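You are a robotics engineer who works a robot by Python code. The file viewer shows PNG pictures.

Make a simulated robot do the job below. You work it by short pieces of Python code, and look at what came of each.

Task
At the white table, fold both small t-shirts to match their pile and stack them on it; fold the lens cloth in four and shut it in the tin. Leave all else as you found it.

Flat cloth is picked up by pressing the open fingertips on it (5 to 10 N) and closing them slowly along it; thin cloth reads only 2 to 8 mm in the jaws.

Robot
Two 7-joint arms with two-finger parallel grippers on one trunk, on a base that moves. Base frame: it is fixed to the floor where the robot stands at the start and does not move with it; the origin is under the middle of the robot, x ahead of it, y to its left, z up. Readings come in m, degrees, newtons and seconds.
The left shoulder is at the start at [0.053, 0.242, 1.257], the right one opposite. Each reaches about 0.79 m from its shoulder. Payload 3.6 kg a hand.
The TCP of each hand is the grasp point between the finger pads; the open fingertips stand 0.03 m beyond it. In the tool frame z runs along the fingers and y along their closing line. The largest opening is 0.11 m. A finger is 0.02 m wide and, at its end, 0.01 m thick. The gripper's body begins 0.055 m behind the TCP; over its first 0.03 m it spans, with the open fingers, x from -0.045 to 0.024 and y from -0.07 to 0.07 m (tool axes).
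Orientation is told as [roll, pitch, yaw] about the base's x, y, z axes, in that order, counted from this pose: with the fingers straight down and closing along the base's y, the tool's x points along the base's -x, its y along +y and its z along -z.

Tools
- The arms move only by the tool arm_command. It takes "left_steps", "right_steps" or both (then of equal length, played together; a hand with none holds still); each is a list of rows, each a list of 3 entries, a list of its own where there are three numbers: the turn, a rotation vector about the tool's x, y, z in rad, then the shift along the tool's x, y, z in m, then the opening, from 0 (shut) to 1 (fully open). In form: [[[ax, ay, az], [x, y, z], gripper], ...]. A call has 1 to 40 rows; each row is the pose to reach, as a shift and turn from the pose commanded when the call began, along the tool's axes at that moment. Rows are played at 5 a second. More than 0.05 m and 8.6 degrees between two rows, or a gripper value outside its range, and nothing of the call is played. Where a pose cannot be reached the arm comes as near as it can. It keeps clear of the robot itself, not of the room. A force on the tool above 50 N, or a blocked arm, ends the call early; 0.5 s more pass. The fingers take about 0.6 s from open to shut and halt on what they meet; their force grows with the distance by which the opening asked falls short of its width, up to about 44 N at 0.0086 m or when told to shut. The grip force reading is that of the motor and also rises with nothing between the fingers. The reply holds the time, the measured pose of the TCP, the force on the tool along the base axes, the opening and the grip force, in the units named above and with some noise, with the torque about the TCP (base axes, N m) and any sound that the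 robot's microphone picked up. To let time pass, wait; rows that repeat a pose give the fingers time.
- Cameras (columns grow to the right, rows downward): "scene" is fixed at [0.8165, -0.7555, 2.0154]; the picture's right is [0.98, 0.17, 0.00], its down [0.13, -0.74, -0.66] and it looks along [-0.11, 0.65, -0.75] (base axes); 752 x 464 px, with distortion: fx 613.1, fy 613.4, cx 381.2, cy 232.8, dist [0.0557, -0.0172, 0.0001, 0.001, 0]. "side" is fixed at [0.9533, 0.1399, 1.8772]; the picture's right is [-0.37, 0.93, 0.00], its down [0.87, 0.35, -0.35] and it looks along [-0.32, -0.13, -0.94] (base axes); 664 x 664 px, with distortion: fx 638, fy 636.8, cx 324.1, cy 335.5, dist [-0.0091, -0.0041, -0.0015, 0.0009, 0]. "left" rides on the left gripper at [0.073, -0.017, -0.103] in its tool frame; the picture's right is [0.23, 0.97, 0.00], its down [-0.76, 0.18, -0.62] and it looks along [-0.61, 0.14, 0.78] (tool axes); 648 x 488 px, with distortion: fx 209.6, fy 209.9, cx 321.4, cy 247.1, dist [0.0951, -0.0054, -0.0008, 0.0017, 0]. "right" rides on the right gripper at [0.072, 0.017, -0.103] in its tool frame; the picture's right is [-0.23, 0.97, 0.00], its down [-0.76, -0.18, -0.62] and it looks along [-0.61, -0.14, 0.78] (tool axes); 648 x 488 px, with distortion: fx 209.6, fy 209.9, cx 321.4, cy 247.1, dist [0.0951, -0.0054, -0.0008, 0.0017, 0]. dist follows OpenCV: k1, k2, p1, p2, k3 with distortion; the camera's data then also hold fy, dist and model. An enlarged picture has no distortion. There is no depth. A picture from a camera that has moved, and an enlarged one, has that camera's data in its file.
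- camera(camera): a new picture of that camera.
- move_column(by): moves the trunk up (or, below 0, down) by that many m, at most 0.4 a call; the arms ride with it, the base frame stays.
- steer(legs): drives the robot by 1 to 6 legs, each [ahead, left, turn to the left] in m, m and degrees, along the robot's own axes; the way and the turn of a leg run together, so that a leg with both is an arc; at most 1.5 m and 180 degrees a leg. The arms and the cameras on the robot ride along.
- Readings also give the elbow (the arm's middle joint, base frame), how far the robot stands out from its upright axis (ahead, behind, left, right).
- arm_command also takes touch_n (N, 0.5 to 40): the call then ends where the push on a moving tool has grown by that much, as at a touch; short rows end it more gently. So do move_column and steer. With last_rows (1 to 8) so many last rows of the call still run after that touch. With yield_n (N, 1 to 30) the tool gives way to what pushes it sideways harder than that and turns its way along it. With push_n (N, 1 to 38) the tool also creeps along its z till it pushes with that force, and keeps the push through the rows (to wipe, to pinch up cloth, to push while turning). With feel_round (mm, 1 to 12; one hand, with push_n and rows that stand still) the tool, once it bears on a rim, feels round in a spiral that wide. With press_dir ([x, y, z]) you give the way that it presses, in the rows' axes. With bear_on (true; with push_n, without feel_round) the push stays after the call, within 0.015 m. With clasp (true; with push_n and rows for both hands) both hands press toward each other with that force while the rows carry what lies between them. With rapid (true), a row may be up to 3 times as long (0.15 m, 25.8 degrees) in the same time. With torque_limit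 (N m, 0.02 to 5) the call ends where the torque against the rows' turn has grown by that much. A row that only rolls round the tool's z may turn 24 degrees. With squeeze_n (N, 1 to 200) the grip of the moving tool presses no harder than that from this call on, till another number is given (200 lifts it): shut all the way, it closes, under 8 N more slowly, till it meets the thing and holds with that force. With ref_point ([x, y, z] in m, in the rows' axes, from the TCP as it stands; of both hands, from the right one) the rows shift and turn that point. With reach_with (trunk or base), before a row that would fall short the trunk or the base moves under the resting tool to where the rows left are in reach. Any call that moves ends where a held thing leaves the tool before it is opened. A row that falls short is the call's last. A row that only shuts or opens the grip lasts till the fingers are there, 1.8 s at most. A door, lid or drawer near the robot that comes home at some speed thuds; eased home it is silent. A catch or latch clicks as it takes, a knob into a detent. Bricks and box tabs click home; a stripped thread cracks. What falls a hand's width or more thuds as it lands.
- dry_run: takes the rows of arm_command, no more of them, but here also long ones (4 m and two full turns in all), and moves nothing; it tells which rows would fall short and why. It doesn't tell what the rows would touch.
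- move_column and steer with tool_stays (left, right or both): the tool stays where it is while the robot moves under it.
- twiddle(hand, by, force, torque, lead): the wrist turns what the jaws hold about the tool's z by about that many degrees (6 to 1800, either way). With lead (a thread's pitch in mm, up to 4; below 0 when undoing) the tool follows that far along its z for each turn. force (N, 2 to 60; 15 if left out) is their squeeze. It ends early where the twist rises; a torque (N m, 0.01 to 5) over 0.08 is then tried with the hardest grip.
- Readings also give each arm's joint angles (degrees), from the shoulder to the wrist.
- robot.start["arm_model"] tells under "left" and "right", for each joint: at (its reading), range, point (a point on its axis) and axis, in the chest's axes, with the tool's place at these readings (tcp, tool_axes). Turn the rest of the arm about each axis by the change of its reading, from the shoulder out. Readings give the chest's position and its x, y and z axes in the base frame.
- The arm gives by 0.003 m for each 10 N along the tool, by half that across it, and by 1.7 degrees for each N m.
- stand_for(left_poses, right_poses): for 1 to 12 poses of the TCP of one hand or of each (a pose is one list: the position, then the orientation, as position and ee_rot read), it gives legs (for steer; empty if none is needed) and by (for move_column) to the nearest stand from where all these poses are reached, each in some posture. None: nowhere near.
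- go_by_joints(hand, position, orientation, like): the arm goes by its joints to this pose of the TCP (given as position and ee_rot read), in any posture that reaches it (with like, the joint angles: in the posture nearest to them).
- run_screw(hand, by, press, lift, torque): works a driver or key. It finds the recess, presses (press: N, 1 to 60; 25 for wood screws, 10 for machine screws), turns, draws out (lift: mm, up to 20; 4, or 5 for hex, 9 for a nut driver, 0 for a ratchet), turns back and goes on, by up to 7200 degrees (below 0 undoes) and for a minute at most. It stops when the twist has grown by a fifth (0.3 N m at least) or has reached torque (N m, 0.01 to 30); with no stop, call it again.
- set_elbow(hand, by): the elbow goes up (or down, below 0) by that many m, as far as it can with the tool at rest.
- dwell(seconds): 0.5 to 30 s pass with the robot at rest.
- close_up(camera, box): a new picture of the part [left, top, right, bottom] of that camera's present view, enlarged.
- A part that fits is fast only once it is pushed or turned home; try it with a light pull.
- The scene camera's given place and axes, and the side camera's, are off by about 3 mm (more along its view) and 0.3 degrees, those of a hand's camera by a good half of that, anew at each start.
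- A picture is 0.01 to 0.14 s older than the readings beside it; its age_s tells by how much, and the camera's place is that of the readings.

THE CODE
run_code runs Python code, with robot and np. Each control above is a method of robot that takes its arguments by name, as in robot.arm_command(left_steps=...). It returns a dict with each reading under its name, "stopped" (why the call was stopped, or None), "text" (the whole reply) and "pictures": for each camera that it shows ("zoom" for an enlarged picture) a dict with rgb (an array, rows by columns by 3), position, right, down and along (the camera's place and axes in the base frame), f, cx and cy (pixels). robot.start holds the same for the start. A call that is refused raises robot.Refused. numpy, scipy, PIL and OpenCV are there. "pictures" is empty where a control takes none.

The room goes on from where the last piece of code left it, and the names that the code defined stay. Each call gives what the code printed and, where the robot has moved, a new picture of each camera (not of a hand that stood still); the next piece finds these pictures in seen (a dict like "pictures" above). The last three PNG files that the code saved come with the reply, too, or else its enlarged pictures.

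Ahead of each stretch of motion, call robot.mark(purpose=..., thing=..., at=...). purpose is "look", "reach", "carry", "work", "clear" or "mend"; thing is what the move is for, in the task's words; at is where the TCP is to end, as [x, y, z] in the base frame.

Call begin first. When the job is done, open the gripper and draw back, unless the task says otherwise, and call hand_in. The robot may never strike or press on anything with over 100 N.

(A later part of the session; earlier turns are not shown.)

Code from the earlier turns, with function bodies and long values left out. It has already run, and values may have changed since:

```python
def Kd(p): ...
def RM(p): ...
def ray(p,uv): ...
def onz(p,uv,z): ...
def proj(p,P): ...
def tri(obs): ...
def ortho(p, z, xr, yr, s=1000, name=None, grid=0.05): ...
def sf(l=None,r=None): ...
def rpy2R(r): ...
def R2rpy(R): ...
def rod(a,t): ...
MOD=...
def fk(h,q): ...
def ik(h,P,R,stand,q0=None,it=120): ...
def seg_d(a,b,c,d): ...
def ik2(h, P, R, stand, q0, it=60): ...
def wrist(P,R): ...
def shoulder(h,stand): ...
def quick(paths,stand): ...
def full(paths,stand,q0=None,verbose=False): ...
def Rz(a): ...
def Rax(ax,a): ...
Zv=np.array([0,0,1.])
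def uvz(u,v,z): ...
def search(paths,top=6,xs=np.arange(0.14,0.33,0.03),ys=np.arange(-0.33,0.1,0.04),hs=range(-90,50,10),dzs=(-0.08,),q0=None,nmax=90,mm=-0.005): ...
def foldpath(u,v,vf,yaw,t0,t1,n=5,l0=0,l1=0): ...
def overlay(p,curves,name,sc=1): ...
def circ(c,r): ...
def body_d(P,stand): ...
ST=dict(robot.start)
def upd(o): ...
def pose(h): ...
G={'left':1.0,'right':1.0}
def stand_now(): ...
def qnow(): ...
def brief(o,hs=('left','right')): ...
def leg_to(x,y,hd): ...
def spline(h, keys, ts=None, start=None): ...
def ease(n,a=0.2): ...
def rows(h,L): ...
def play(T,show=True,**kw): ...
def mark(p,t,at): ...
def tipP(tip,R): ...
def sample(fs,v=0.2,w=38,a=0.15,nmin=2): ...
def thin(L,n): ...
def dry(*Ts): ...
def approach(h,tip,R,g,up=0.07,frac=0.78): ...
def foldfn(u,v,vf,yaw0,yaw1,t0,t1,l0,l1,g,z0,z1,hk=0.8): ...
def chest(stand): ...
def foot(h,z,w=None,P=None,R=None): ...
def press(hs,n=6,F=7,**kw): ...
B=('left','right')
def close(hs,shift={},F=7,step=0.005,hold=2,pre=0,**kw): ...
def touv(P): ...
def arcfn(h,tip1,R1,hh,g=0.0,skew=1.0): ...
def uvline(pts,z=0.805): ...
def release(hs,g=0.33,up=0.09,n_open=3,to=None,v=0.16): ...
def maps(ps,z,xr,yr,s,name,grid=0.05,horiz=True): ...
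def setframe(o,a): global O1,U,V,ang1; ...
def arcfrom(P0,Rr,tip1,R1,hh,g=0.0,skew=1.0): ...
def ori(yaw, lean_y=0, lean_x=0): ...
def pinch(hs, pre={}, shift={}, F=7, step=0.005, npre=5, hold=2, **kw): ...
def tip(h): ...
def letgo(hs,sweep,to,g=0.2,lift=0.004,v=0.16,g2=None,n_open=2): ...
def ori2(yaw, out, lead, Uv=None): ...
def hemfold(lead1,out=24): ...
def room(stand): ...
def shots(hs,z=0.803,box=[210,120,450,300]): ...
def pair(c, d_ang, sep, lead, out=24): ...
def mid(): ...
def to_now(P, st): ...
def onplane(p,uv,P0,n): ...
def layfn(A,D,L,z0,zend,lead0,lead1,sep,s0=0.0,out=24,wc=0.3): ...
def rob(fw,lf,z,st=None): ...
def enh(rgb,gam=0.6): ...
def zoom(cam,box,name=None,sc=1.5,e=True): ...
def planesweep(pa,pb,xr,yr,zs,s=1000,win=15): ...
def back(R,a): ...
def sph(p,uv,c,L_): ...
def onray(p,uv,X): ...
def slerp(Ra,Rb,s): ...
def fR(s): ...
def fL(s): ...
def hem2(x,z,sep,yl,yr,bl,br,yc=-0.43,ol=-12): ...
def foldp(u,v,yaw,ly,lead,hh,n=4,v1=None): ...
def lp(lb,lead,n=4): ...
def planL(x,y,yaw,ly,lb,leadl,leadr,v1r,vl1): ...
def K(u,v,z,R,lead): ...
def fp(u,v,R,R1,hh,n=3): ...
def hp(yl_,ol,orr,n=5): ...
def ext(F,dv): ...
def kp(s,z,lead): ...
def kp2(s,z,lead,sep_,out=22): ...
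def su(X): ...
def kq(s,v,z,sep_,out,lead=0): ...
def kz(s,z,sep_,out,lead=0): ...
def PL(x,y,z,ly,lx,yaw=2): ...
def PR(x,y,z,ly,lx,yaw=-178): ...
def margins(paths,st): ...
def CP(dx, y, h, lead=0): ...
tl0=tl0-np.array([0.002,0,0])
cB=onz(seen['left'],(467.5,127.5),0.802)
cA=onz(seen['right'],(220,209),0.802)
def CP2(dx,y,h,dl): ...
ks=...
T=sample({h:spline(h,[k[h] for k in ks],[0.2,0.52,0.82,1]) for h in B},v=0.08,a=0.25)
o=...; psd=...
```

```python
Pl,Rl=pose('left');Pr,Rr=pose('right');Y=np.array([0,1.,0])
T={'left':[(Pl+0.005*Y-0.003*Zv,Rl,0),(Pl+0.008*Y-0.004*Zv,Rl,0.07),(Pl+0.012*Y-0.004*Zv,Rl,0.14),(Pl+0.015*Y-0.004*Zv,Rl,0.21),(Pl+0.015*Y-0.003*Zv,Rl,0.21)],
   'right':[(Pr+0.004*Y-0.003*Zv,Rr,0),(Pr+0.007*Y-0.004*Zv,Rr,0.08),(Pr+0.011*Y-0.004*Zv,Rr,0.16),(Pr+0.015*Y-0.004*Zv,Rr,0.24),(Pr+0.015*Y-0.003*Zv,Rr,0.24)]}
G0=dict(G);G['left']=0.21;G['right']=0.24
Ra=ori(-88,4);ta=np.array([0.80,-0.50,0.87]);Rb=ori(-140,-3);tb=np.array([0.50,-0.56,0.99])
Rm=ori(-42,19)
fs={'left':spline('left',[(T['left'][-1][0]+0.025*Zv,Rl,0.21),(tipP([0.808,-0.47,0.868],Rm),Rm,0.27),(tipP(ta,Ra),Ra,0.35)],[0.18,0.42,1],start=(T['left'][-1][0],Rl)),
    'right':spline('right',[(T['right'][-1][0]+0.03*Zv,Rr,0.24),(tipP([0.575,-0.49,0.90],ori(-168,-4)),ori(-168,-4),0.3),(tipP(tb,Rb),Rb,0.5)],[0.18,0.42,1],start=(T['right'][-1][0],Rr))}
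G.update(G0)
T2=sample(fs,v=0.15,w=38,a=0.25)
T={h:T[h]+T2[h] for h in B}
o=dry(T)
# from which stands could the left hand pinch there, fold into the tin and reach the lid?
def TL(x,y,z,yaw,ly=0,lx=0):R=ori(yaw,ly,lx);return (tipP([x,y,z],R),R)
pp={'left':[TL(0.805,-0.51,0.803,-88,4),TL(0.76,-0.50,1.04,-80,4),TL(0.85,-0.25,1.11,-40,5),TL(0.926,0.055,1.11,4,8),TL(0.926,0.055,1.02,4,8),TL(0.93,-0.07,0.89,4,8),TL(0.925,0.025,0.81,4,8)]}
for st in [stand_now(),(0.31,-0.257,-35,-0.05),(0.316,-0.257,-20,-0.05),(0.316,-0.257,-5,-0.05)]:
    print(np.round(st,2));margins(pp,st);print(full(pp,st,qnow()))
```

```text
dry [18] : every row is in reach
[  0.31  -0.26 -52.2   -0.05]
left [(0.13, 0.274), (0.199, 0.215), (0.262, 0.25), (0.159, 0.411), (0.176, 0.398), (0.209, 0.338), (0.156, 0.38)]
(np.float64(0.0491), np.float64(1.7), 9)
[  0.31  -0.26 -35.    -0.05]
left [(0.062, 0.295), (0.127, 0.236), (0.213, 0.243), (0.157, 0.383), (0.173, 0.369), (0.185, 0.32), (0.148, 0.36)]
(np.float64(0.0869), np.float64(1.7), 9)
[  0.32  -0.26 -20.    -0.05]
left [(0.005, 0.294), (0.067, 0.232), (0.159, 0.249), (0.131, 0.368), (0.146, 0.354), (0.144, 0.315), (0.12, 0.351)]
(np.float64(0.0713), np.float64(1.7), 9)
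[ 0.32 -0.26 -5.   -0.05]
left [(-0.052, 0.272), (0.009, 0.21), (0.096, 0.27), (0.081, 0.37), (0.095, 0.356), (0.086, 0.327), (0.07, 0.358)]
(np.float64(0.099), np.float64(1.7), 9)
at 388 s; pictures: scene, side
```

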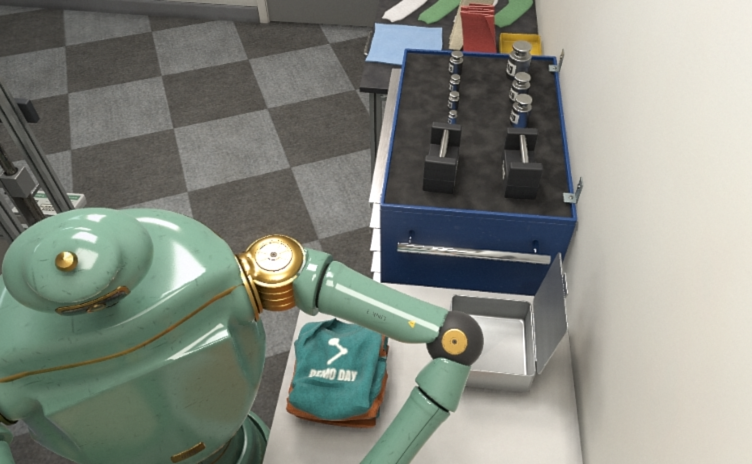

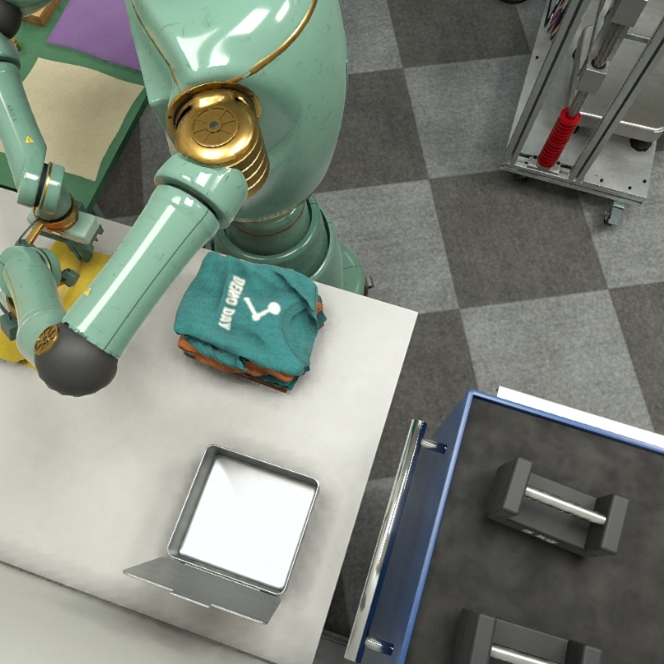

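```python
print(np.degrees(MOD['left']['rng']).round().tolist())
print(full(pp,stand_now(),qnow(),verbose=True))
pp2={'left':[TL(0.805,-0.51,0.803,92,-4),TL(0.76,-0.50,1.04,85,-4),TL(0.85,-0.25,1.11,45,5),TL(0.926,0.055,1.11,4,8),TL(0.926,0.055,1.02,4,8),TL(0.93,-0.07,0.89,4,8),TL(0.925,0.025,0.81,4,8)]}
print(full(pp2,stand_now(),qnow(),verbose=True))
pp3={'left':[TL(0.805,-0.51,0.803,92,-4),TL(0.76,-0.50,1.04,95,-4),TL(0.85,-0.25,1.11,140,-5),TL(0.926,0.055,1.11,184,-8),TL(0.926,0.055,1.02,184,-8),TL(0.93,-0.07,0.89,184,-8),TL(0.925,0.025,0.81,184,-8)]}
print(full(pp3,stand_now(),qnow(),verbose=True))
```

```text
[[-66.0, 170.0], [-23.0, 147.0], [-147.0, 147.0], [2.0, 144.0], [-164.0, 164.0], [-164.0, 164.0], [-172.0, 172.0]]
left 0 [ 111.   26. -145.   92.  -87.   38. -170.] 0.0071 [ 0.82 -0.3   1.24]
left 1 [ 143.   37. -139.  111.  -84.   70. -170.] 0.0162 [ 0.82 -0.2   1.34]
left 2 [ 168.   80. -145.  122. -122.  125. -170.] 0.0491 [ 0.81 -0.01  1.26]
left 3 [  51.  144.  -65.  104.  -86.   75. -170.] 0.0403 [0.61 0.11 1.34]
left 4 [  52.  137.  -78.  105.  -86.   63. -170.] 0.0145 [0.62 0.12 1.31]
left 5 [  45.  116.  -78.  112. -104.   51. -136.] 0.0001 [0.73 0.07 1.3 ]
left 6 [  46.  111. -100.   98.  -88.   29. -148.] 0.0002 [0.74 0.07 1.27]
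(np.float64(0.0491), np.float64(1.7), 9)
left 0 [  78.   44.  -95.   90. -129.   80.   -9.] 0.0 [ 0.83 -0.22  1.12]
left 1 [ 107.   49.  -92.  109. -118.  108.  -17.] 0.0 [ 0.84 -0.21  1.24]
left 2 [ 138.   88. -106.  122. -141.  150. -110.] 0.0 [0.8  0.   1.22]
left 3 [  60.  141.  -64.  104.  -97.   84. -170.] 0.0418 [0.6  0.08 1.4 ]
left 4 [  66.  135.  -80.  106. -100.   76. -170.] 0.0141 [0.63 0.09 1.36]
left 5 [  65.  115.  -90.  112. -112.   62. -140.] 0.0001 [0.72 0.09 1.26]
left 6 [  64.  113. -110.   98.  -98.   38. -149.] 0.0001 [0.72 0.09 1.25]
(np.float64(0.0418), np.float64(1.7), 9)
left 0 [  78.   44.  -95.   90. -129.   80.   -9.] 0.0 [ 0.83 -0.22  1.12]
left 1 [ 106.   48.  -91.  109. -120.  109.   -7.] 0.0 [ 0.84 -0.21  1.24]
left 2 [ 121.   93.  -86.  124. -133.  141.   -9.] 0.0 [0.79 0.02 1.21]
left 3 [ 104.  126.  -69.   99. -150.  142.  -29.] 0.0 [0.65 0.13 1.2 ]
left 4 [ 111.  131.  -86.  103. -142.  122.  -16.] 0.0002 [0.63 0.14 1.16]
left 5 [ 124.  124. -120.  112. -143.  100.   18.] 0.0 [0.67 0.11 1.12]
left 6 [ 120.  130. -127.   98. -134.   79.   10.] 0.0001 [0.64 0.12 1.12]
(np.float64(0.0002), np.float64(14.2), 9)
at 388 s; pictures: none, as the robot has not moved
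```

```python
T={h:T[h][:5] for h in B}
G0=dict(G);G['left']=0.21;G['right']=0.24
Ra=ori(92,0);ta=np.array([0.80,-0.505,0.875]);Rm=ori(0,18)
fs={'left':spline('left',[(T['left'][-1][0]+0.025*Zv,Rl,0.21),(tipP([0.81,-0.47,0.87],Rm),Rm,0.27),(tipP(ta,Ra),Ra,0.36)],[0.12,0.32,1],start=(T['left'][-1][0],Rl)),
    'right':spline('right',[(T['right'][-1][0]+0.03*Zv,Rr,0.24),(tipP([0.575,-0.495,0.90],ori(-168,-4)),ori(-168,-4),0.3),(tipP(tb,Rb),Rb,0.5)],[0.12,0.35,1],start=(T['right'][-1][0],Rr))}
G.update(G0)
T2=sample(fs,v=0.15,w=40,a=0.2)
T={h:T[h]+T2[h] for h in B}
o=dry(T)
if 'every row' in o['text']:
    mark('reach','lens cloth (far end of the strip)',tipP(ta,Ra))
    o=play(T)
    psd=zoom('side',[0,190,220,410],'b.png',sc=1.2,e=True)
```

```text
dry [24] : every row is in reach
t 393.2 stopped None base [0.3052, -0.2573, -52.2] chest [0.3327, -0.2961, 1.2073]
  left [0.7993, -0.5044, 0.905] [0.3, 0.2, 91.8] F [-0.3, -0.2, -0.4] w 0.0394 gf 0.0 q [83.6, 45.8, -90.6, 96.1, -129.9, 96.4, -14.0]
  right [0.4986, -0.5609, 1.0196] [-0.4, 3.1, -140.2] F [-0.1, 0.1, 0.1] w 0.0547 gf 0.0 q [107.4, 21.2, -99.0, 119.2, -112.0, 92.7, -22.9]
  > left joints allow a turn about the tool's z of: [170.0, -210.0]
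  > right joints allow a turn about the tool's z of: [230.0, -150.0]
at 393 s; pictures: scene, right, left, side, b.png
```

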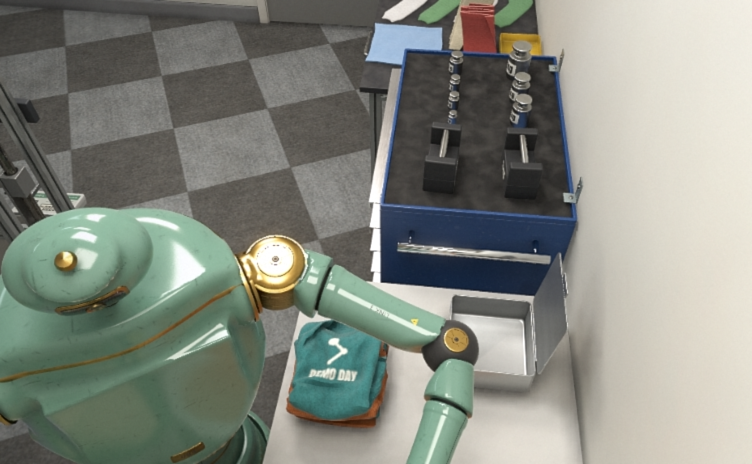

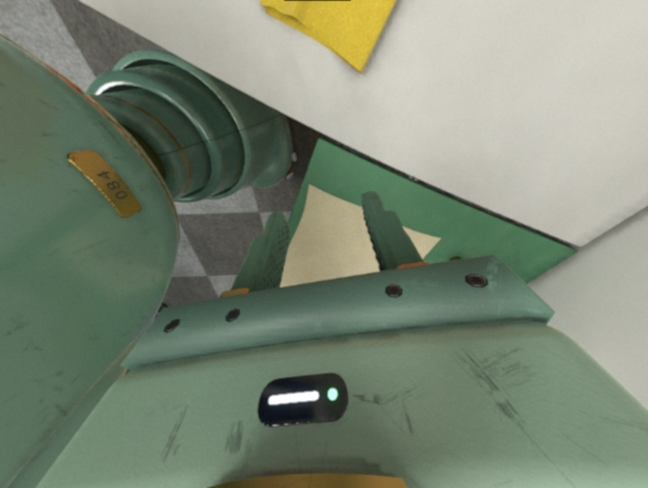

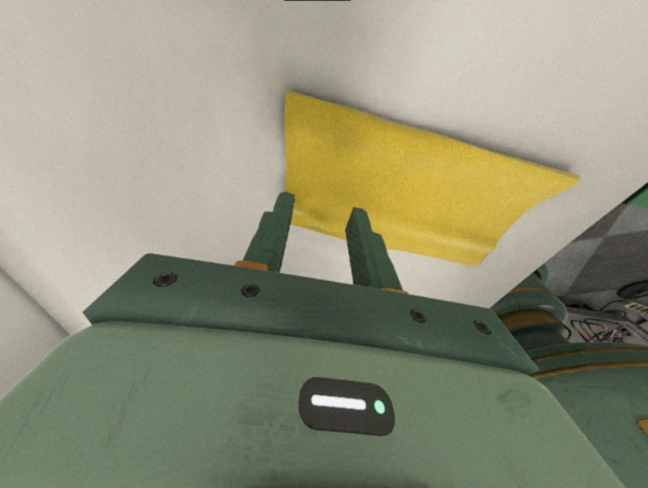

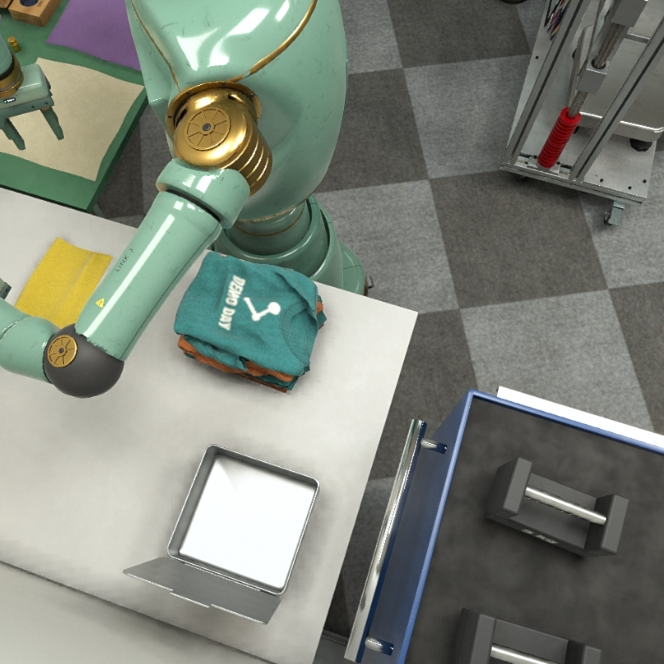

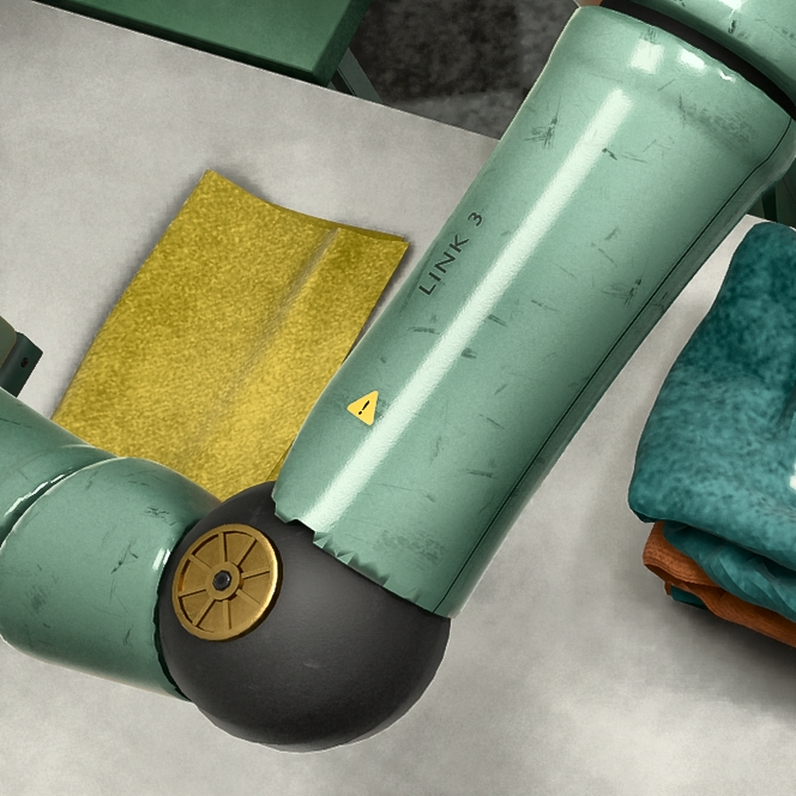

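```python
pl=zoom('left',[250,75,440,260],'a.png',sc=1.5,e=True)
maps([seen['left'],psd],0.803,(0.55,0.88),(-0.62,-0.40),2400,'m.png')
```

```text
at 393 s; pictures: a.png, m.png
```

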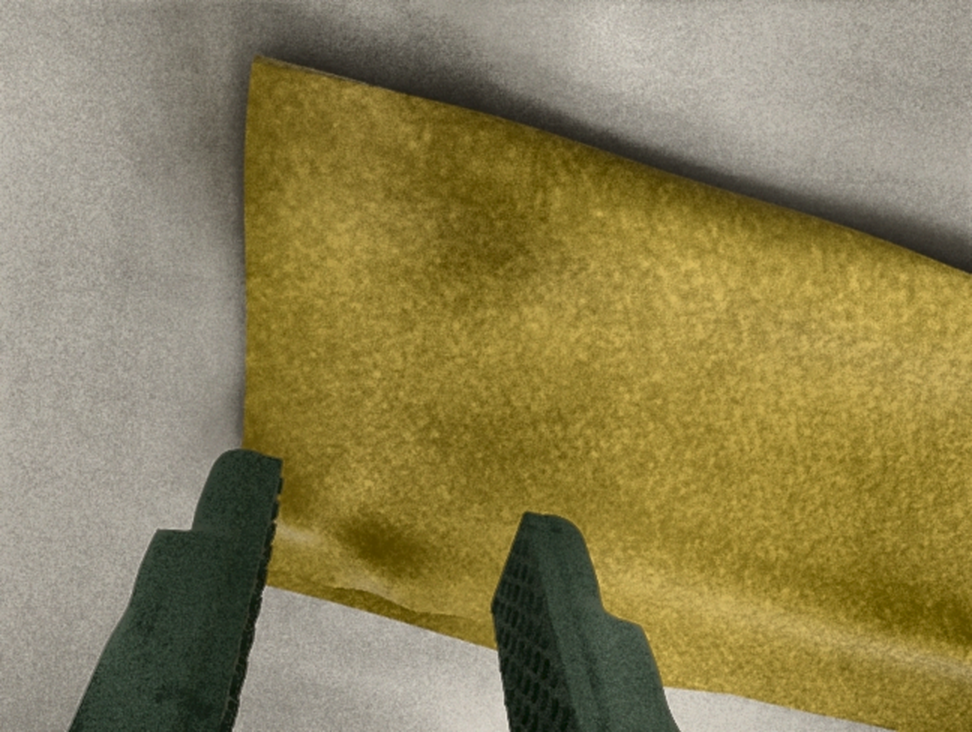

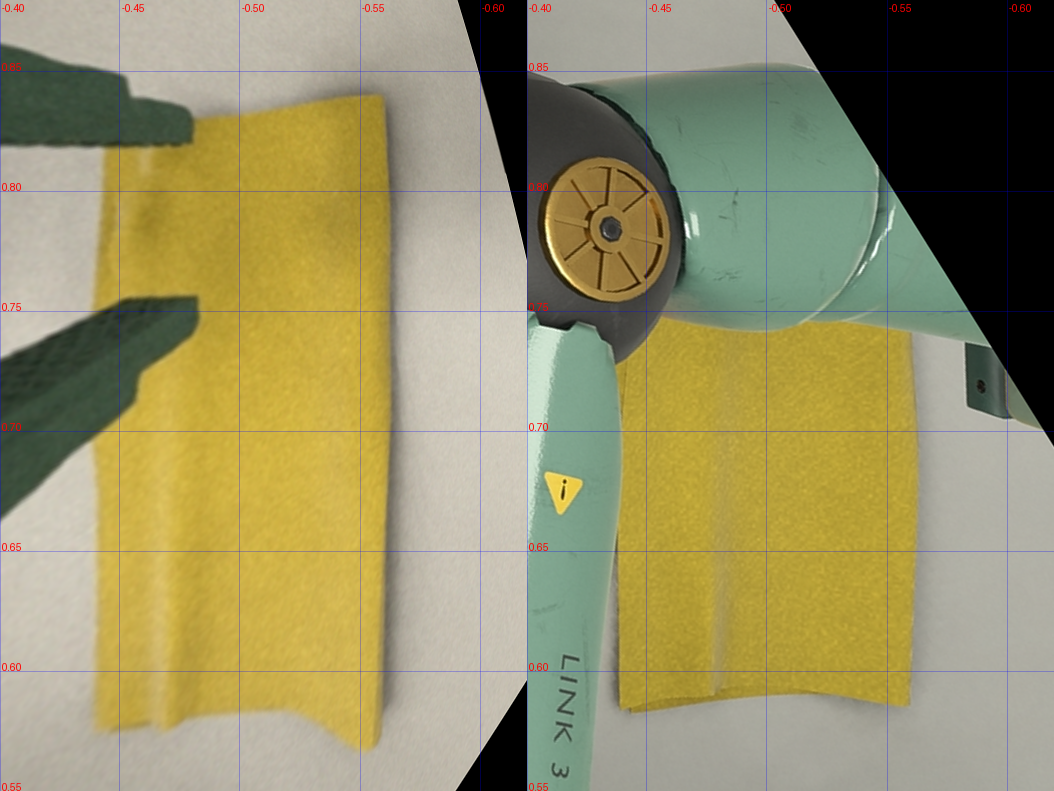

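```python
Ra=ori(90,0);ta=np.array([0.805,-0.500,0.820])
T=sample({'left':spline('left',[(tipP(ta,Ra),Ra,0.038/0.11)],[1])},v=0.10)
mark('work','lens cloth (both layers)',tipP([0.805,-0.5,0.805],Ra))
o=play(T,show=False);shots(['left'],z=0.803)
o=pinch(['left'],F=9,npre=7,step=0.004)
zoom('left',[210,120,450,300],'b.png',sc=1,e=False);print(tip('left'))
```

```text
t 399.2 stopped None base [0.3052, -0.2573, -52.2] chest [0.3321, -0.2954, 1.2075]
  left [0.806, -0.5002, 0.8359] [-0.6, 0.0, 90.1] F [1.4, 0.8, 10.4] w 0.0025 gf 43.6 q [76.1, 43.5, -91.8, 89.7, -132.1, 87.8, -14.5]
  > left joints allow a turn about the tool's z of: [170.0, -210.0]
[ 0.8063 -0.5002  0.8059]
at 399 s; pictures: scene, left, side, left.png, b.png
```

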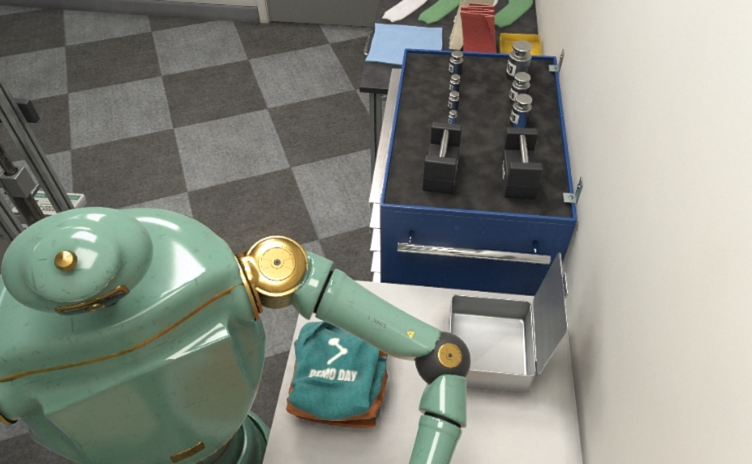

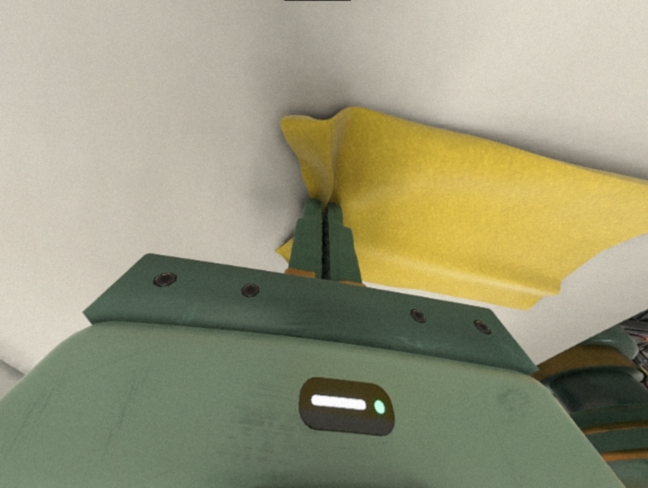

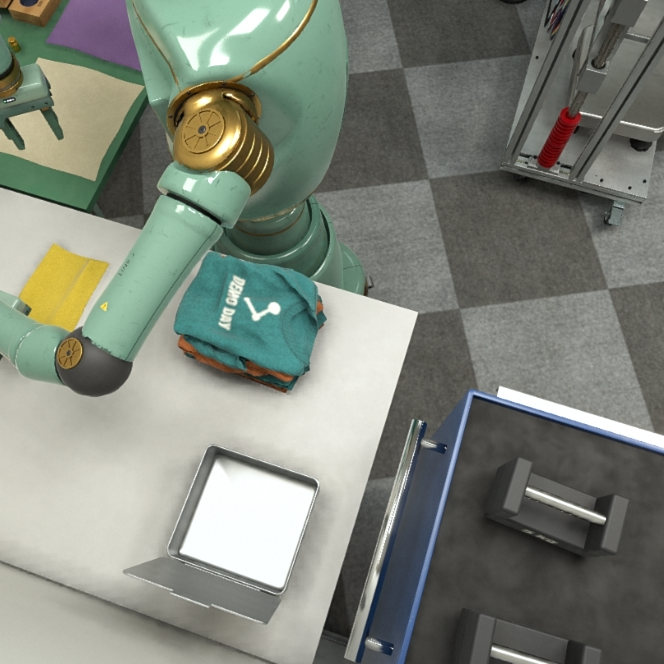

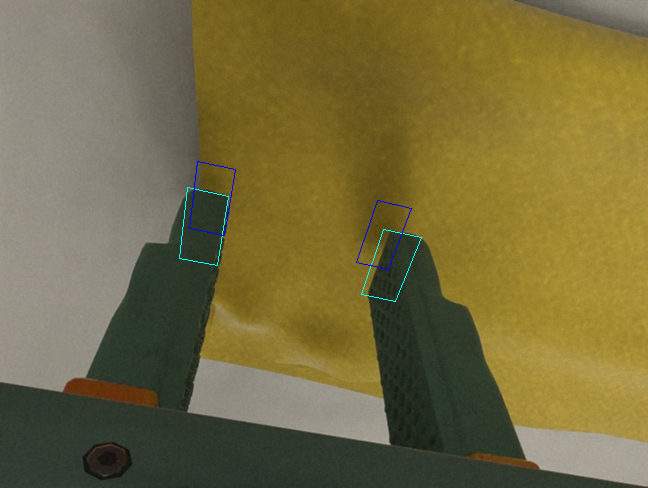

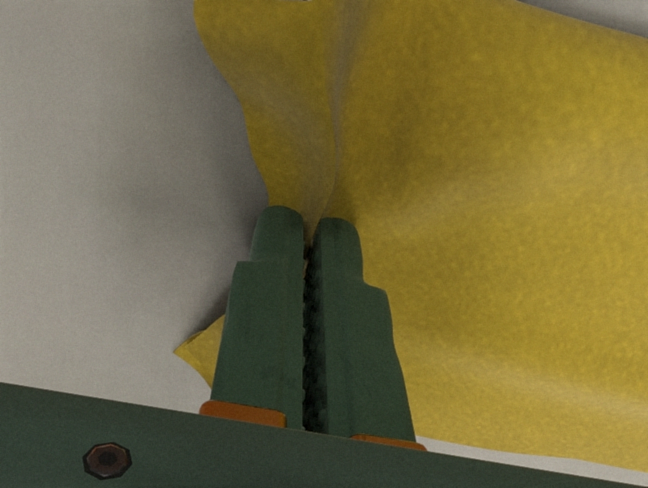

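```python
Ra=ori(90,0)
T=sample({'left':spline('left',[(tipP([0.802,-0.5,0.85],Ra),Ra,0),(tipP([0.785,-0.5,0.92],Ra),Ra,0)],[0.4,1])},v=0.10,a=0.3)
mark('carry','lens cloth',[0.93,-0.06,1.135])
o=play(T)
pl=zoom('left',[180,40,560,325],'a.png',sc=1.4,e=True)
psd=zoom('side',[0,190,220,410],'b.png',sc=1.2,e=True)
```

```text
t 401.2 stopped None base [0.3052, -0.2573, -52.2] chest [0.3327, -0.2961, 1.2073]
  left [0.7854, -0.5, 0.9464] [0.7, -0.4, 90.0] F [-0.2, 0.0, -0.3] w 0.0025 gf 43.6 q [88.6, 46.9, -90.5, 101.0, -128.2, 102.0, -15.1]
  > left joints allow a turn about the tool's z of: [160.0, -210.0]
at 401 s; pictures: scene, left, side, a.png, b.png
```

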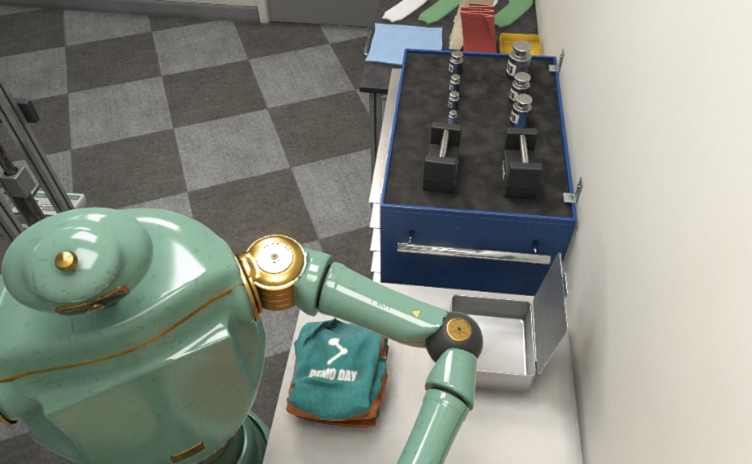

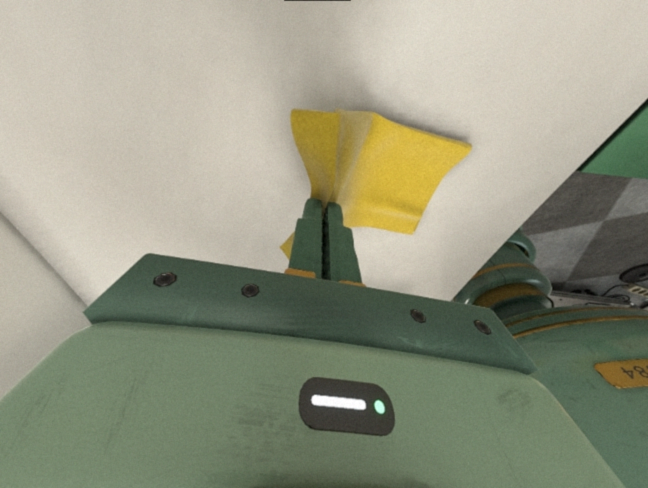

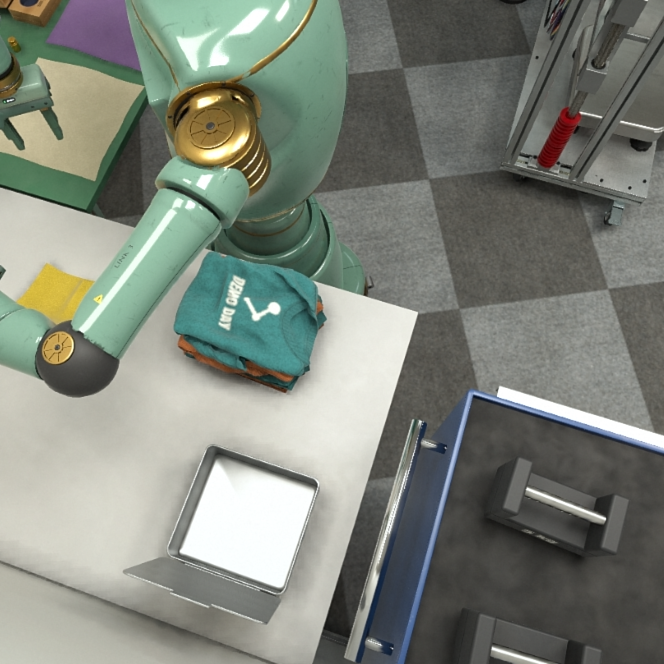

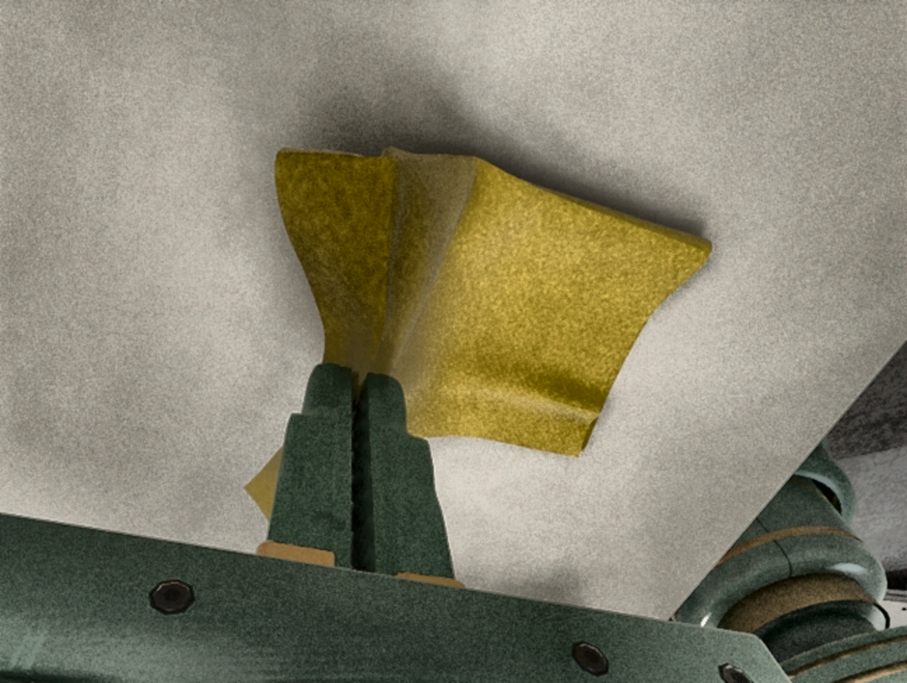

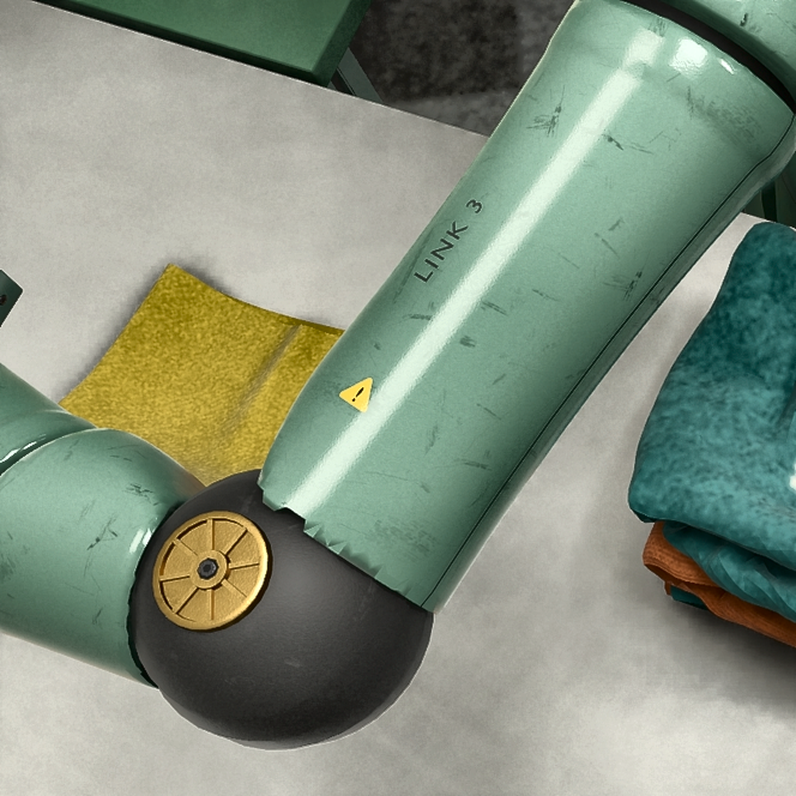

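```python
ts_=zoom('side',[115,430,335,635],'a.png',sc=1.5,e=True)
tc_=zoom('scene',[435,245,585,400],'b.png',sc=2.0,e=True)
```

```text
at 401 s; pictures: a.png, b.png
```

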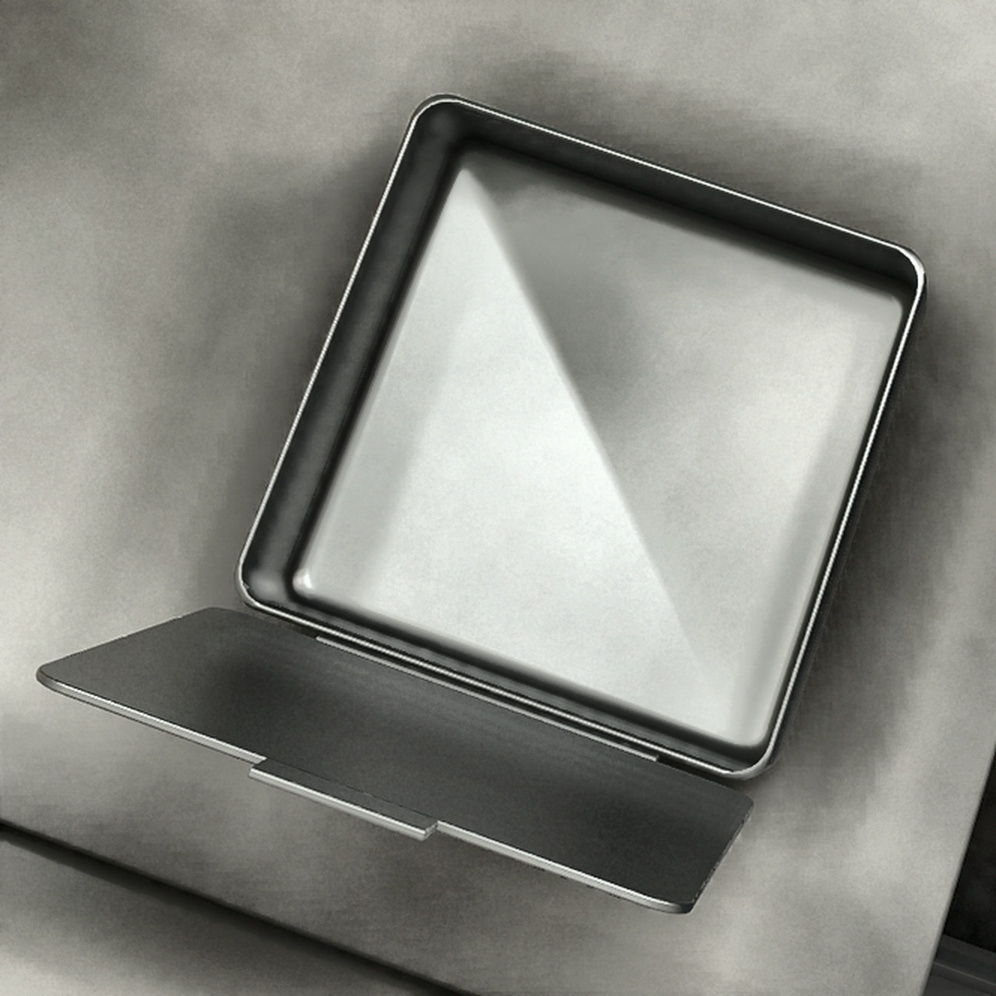

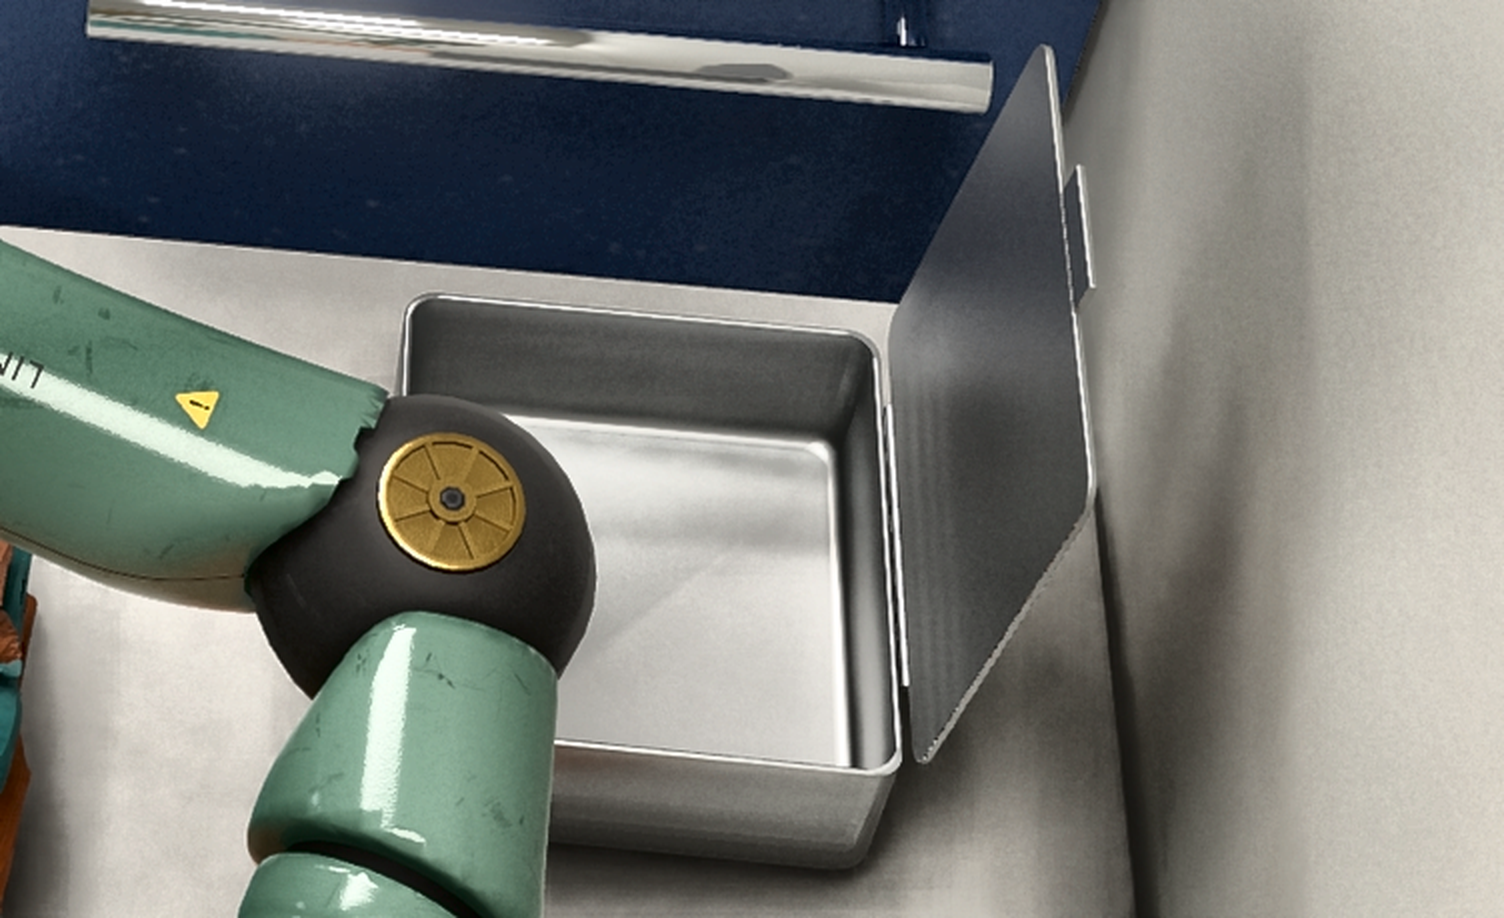

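```python
F_={}
for nm,a,b in [('rim NL',(918,257),(413,299)),('rim FL',(763,769),(870,338)),('rim FR',(245,600),(893,769)),('hinge R',(317,639),(906,685)),('hinge L',(657,760),(888,406)),('tab R',(250,770),(1095,287)),('tab L',(428,835),(1082,167)),('tab root R',(266,759),(1076,305)),('lid TL',(688,908),(1046,46)),('lid TR',(38,680),(1095,490)),('floor FL',(762,742),(830,445))]:
    X,e=tri([(ts_,np.array(a)/1.5),(tc_,np.array(b)/2.0)]);F_[nm]=X;print(nm,X.round(4),e)
zr=0.876
for px in [(455,98),(895,244),(926,285),(776,750),(738,777),(265,610),(239,575),(411,115)]:print(px,onz(ts_,np.array(px)/1.5,zr).round(4))
```

```text
rim NL [0.8332 0.0803 0.8759] [0.0009, 0.0009]
rim FL [1.0047 0.0949 0.8724] [0.0026, 0.0026]
rim FR [ 1.0189 -0.0852  0.867 ] [0.0, 0.0]
hinge R [ 1.0209 -0.0561  0.8755] [0.0006, 0.0006]
hinge L [1.0131 0.0624 0.8753] [0.0008, 0.0008]
tab R [ 1.0436 -0.02    1.07  ] [0.0009, 0.0009]
tab L [1.0407 0.0296 1.0687] [0.0011, 0.0011]
tab root R [ 1.0405 -0.0195  1.0587] [0.0006, 0.0006]
lid TL [1.0339 0.0979 1.0485] [0.0018, 0.0018]
lid TR [ 1.0462 -0.0861  1.0536] [0.0004, 0.0004]
floor FL [1.0003 0.0882 0.8082] [0.003, 0.003]
(455, 98) [ 0.8423 -0.0903  0.876 ]
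(895, 244) [0.8313 0.0715 0.876 ]
(926, 285) [0.8401 0.0866 0.876 ]
(776, 750) [0.9951 0.0971 0.876 ]
(738, 777) [1.0071 0.0889 0.876 ]
(265, 610) [ 1.0186 -0.0757  0.876 ]
(239, 575) [ 1.0121 -0.0886  0.876 ]
(411, 115) [ 0.8534 -0.102   0.876 ]
at 401 s; pictures: none, as the robot has not moved
```

```python
Tc=np.array([0.925,-0.0025,0]);Ta=Rz(4)[:,0];Tb=Rz(4)[:,1]
def TT(a,b,z,ly=6,lx=0):R=ori(4,ly,lx);return (tipP(Tc+a*Ta+b*Tb+z*Zv,R),R)
stT=(0.316,-0.257,-14);dh=ST['robot x, y, heading'][2]-stT[2]
pp={'left':[TT(0,-0.055,1.11),TT(0,-0.06,1.02),TT(0,0.065,0.89),TT(0,-0.02,0.812)]}
margins(pp,stT+(-0.05,));print(full(pp,stT+(-0.05,),qnow(),verbose=True))
H=TT(-0.003,-0.05,1.112);Hn=(to_now(H[0],stT),Rz(dh)@H[1])
R1=ori(88,0);R2=ori(60,1)
T=sample({'left':spline('left',[(tipP([0.772,-0.5,0.99],R1),R1,0),(tipP([0.785,-0.5,1.06],R2),R2,0),Hn+(0,)],[0.2,0.45,1])},v=0.13,w=40,a=0.15)
o=dry(T);print(Hn[0])
```

```text
left [(0.111, 0.337), (0.125, 0.321), (0.115, 0.364), (0.097, 0.344)]
left 0 [ 127.   50. -112.   84. -111.  108. -165.] 0.0001 [0.68 0.13 1.31]
left 1 [ 116.   51. -111.   89. -112.   96. -156.] 0.0001 [0.69 0.13 1.26]
left 2 [ 101.   65. -113.   86. -113.   77. -163.] 0.0001 [0.66 0.19 1.2 ]
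left 3 [  90.   51. -112.   80. -114.   68. -148.] 0.0001 [0.7  0.13 1.17]
(np.float64(0.0001), np.float64(7.1), 9)
dry [21] : every row is in reach
[ 0.908  -0.4718  1.1418]
at 401 s; pictures: scene, side
```

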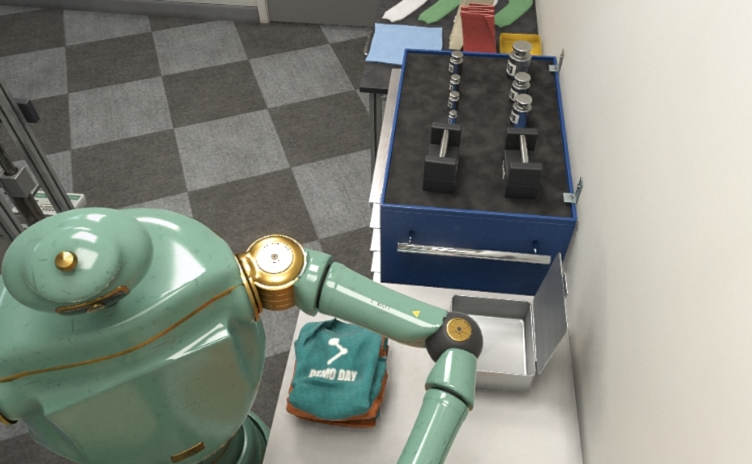

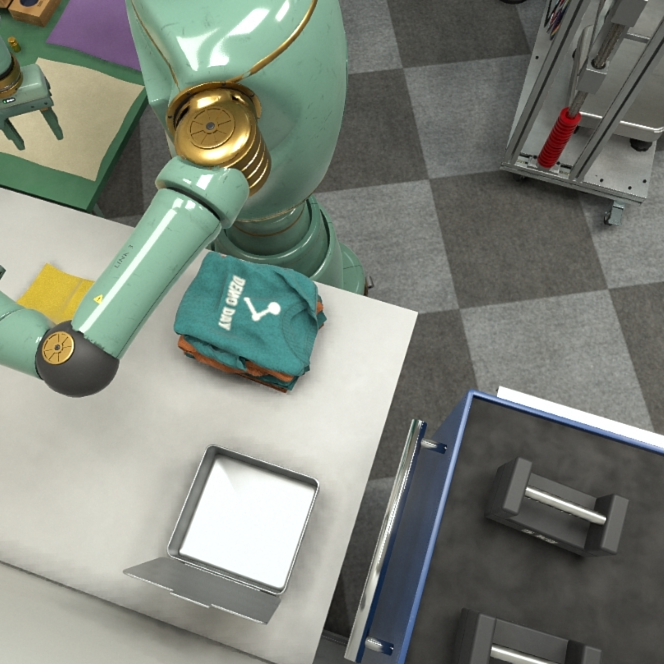

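```python
stT=(0.322,-0.235,-3);dh=ST['robot x, y, heading'][2]-stT[2]
pp={'left':[TT(0,-0.055,1.11,0),TT(0,-0.06,1.02,0),TT(0,0.065,0.89,0),TT(0,-0.02,0.812,0)]}
print(room(stT));margins(pp,stT+(-0.05,));print(full(pp,stT+(-0.05,),qnow(),verbose=True))
H=TT(-0.003,-0.05,1.112,0);Hn=(to_now(H[0],stT),Rz(dh)@H[1])
R1=ori(88,0);R2=ori(58,0)
T=sample({'left':spline('left',[(tipP([0.772,-0.505,0.99],R1),R1,0),(tipP([0.78,-0.53,1.06],R2),R2,0),Hn+(0,)],[0.2,0.45,1])},v=0.13,w=40,a=0.15)
o=dry(T);print(Hn[0])
if 'every row' in o['text']:
    o=play(T)
    pl=zoom('left',[180,0,560,325],'a.png',sc=1.4,e=True)
```

```text
0.015648679999999943
left [(0.048, 0.359), (0.061, 0.344), (0.062, 0.375), (0.04, 0.365)]
left 0 [ 126.   24. -121.   65.  -91.  102. -170.] 0.0083 [0.67 0.09 1.34]
left 1 [ 115.   25. -118.   66.  -95.   95. -166.] 0.0001 [0.69 0.09 1.28]
left 2 [ 106.   36. -128.   67.  -90.   75. -170.] 0.0005 [0.67 0.16 1.23]
left 3 [  93.   24. -121.   57.  -95.   71. -163.] 0.0002 [0.7  0.09 1.17]
(np.float64(0.0083), np.float64(1.7), 9)
dry [23] : every row is in reach
[ 0.8376 -0.595   1.142 ]
t 406.3 stopped None base [0.3052, -0.2573, -52.2] chest [0.3325, -0.2957, 1.2078]
  left [0.8357, -0.5931, 1.1421] [0.1, -0.4, -44.0] F [0.1, 0.3, -0.3] w 0.0025 gf 43.8 q [127.1, 23.9, -122.4, 64.7, -90.1, 103.2, -172.3]
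  > left joints allow a turn about the tool's z of: [0.0, -340.0]
at 406 s; pictures: scene, left, side, a.png
```

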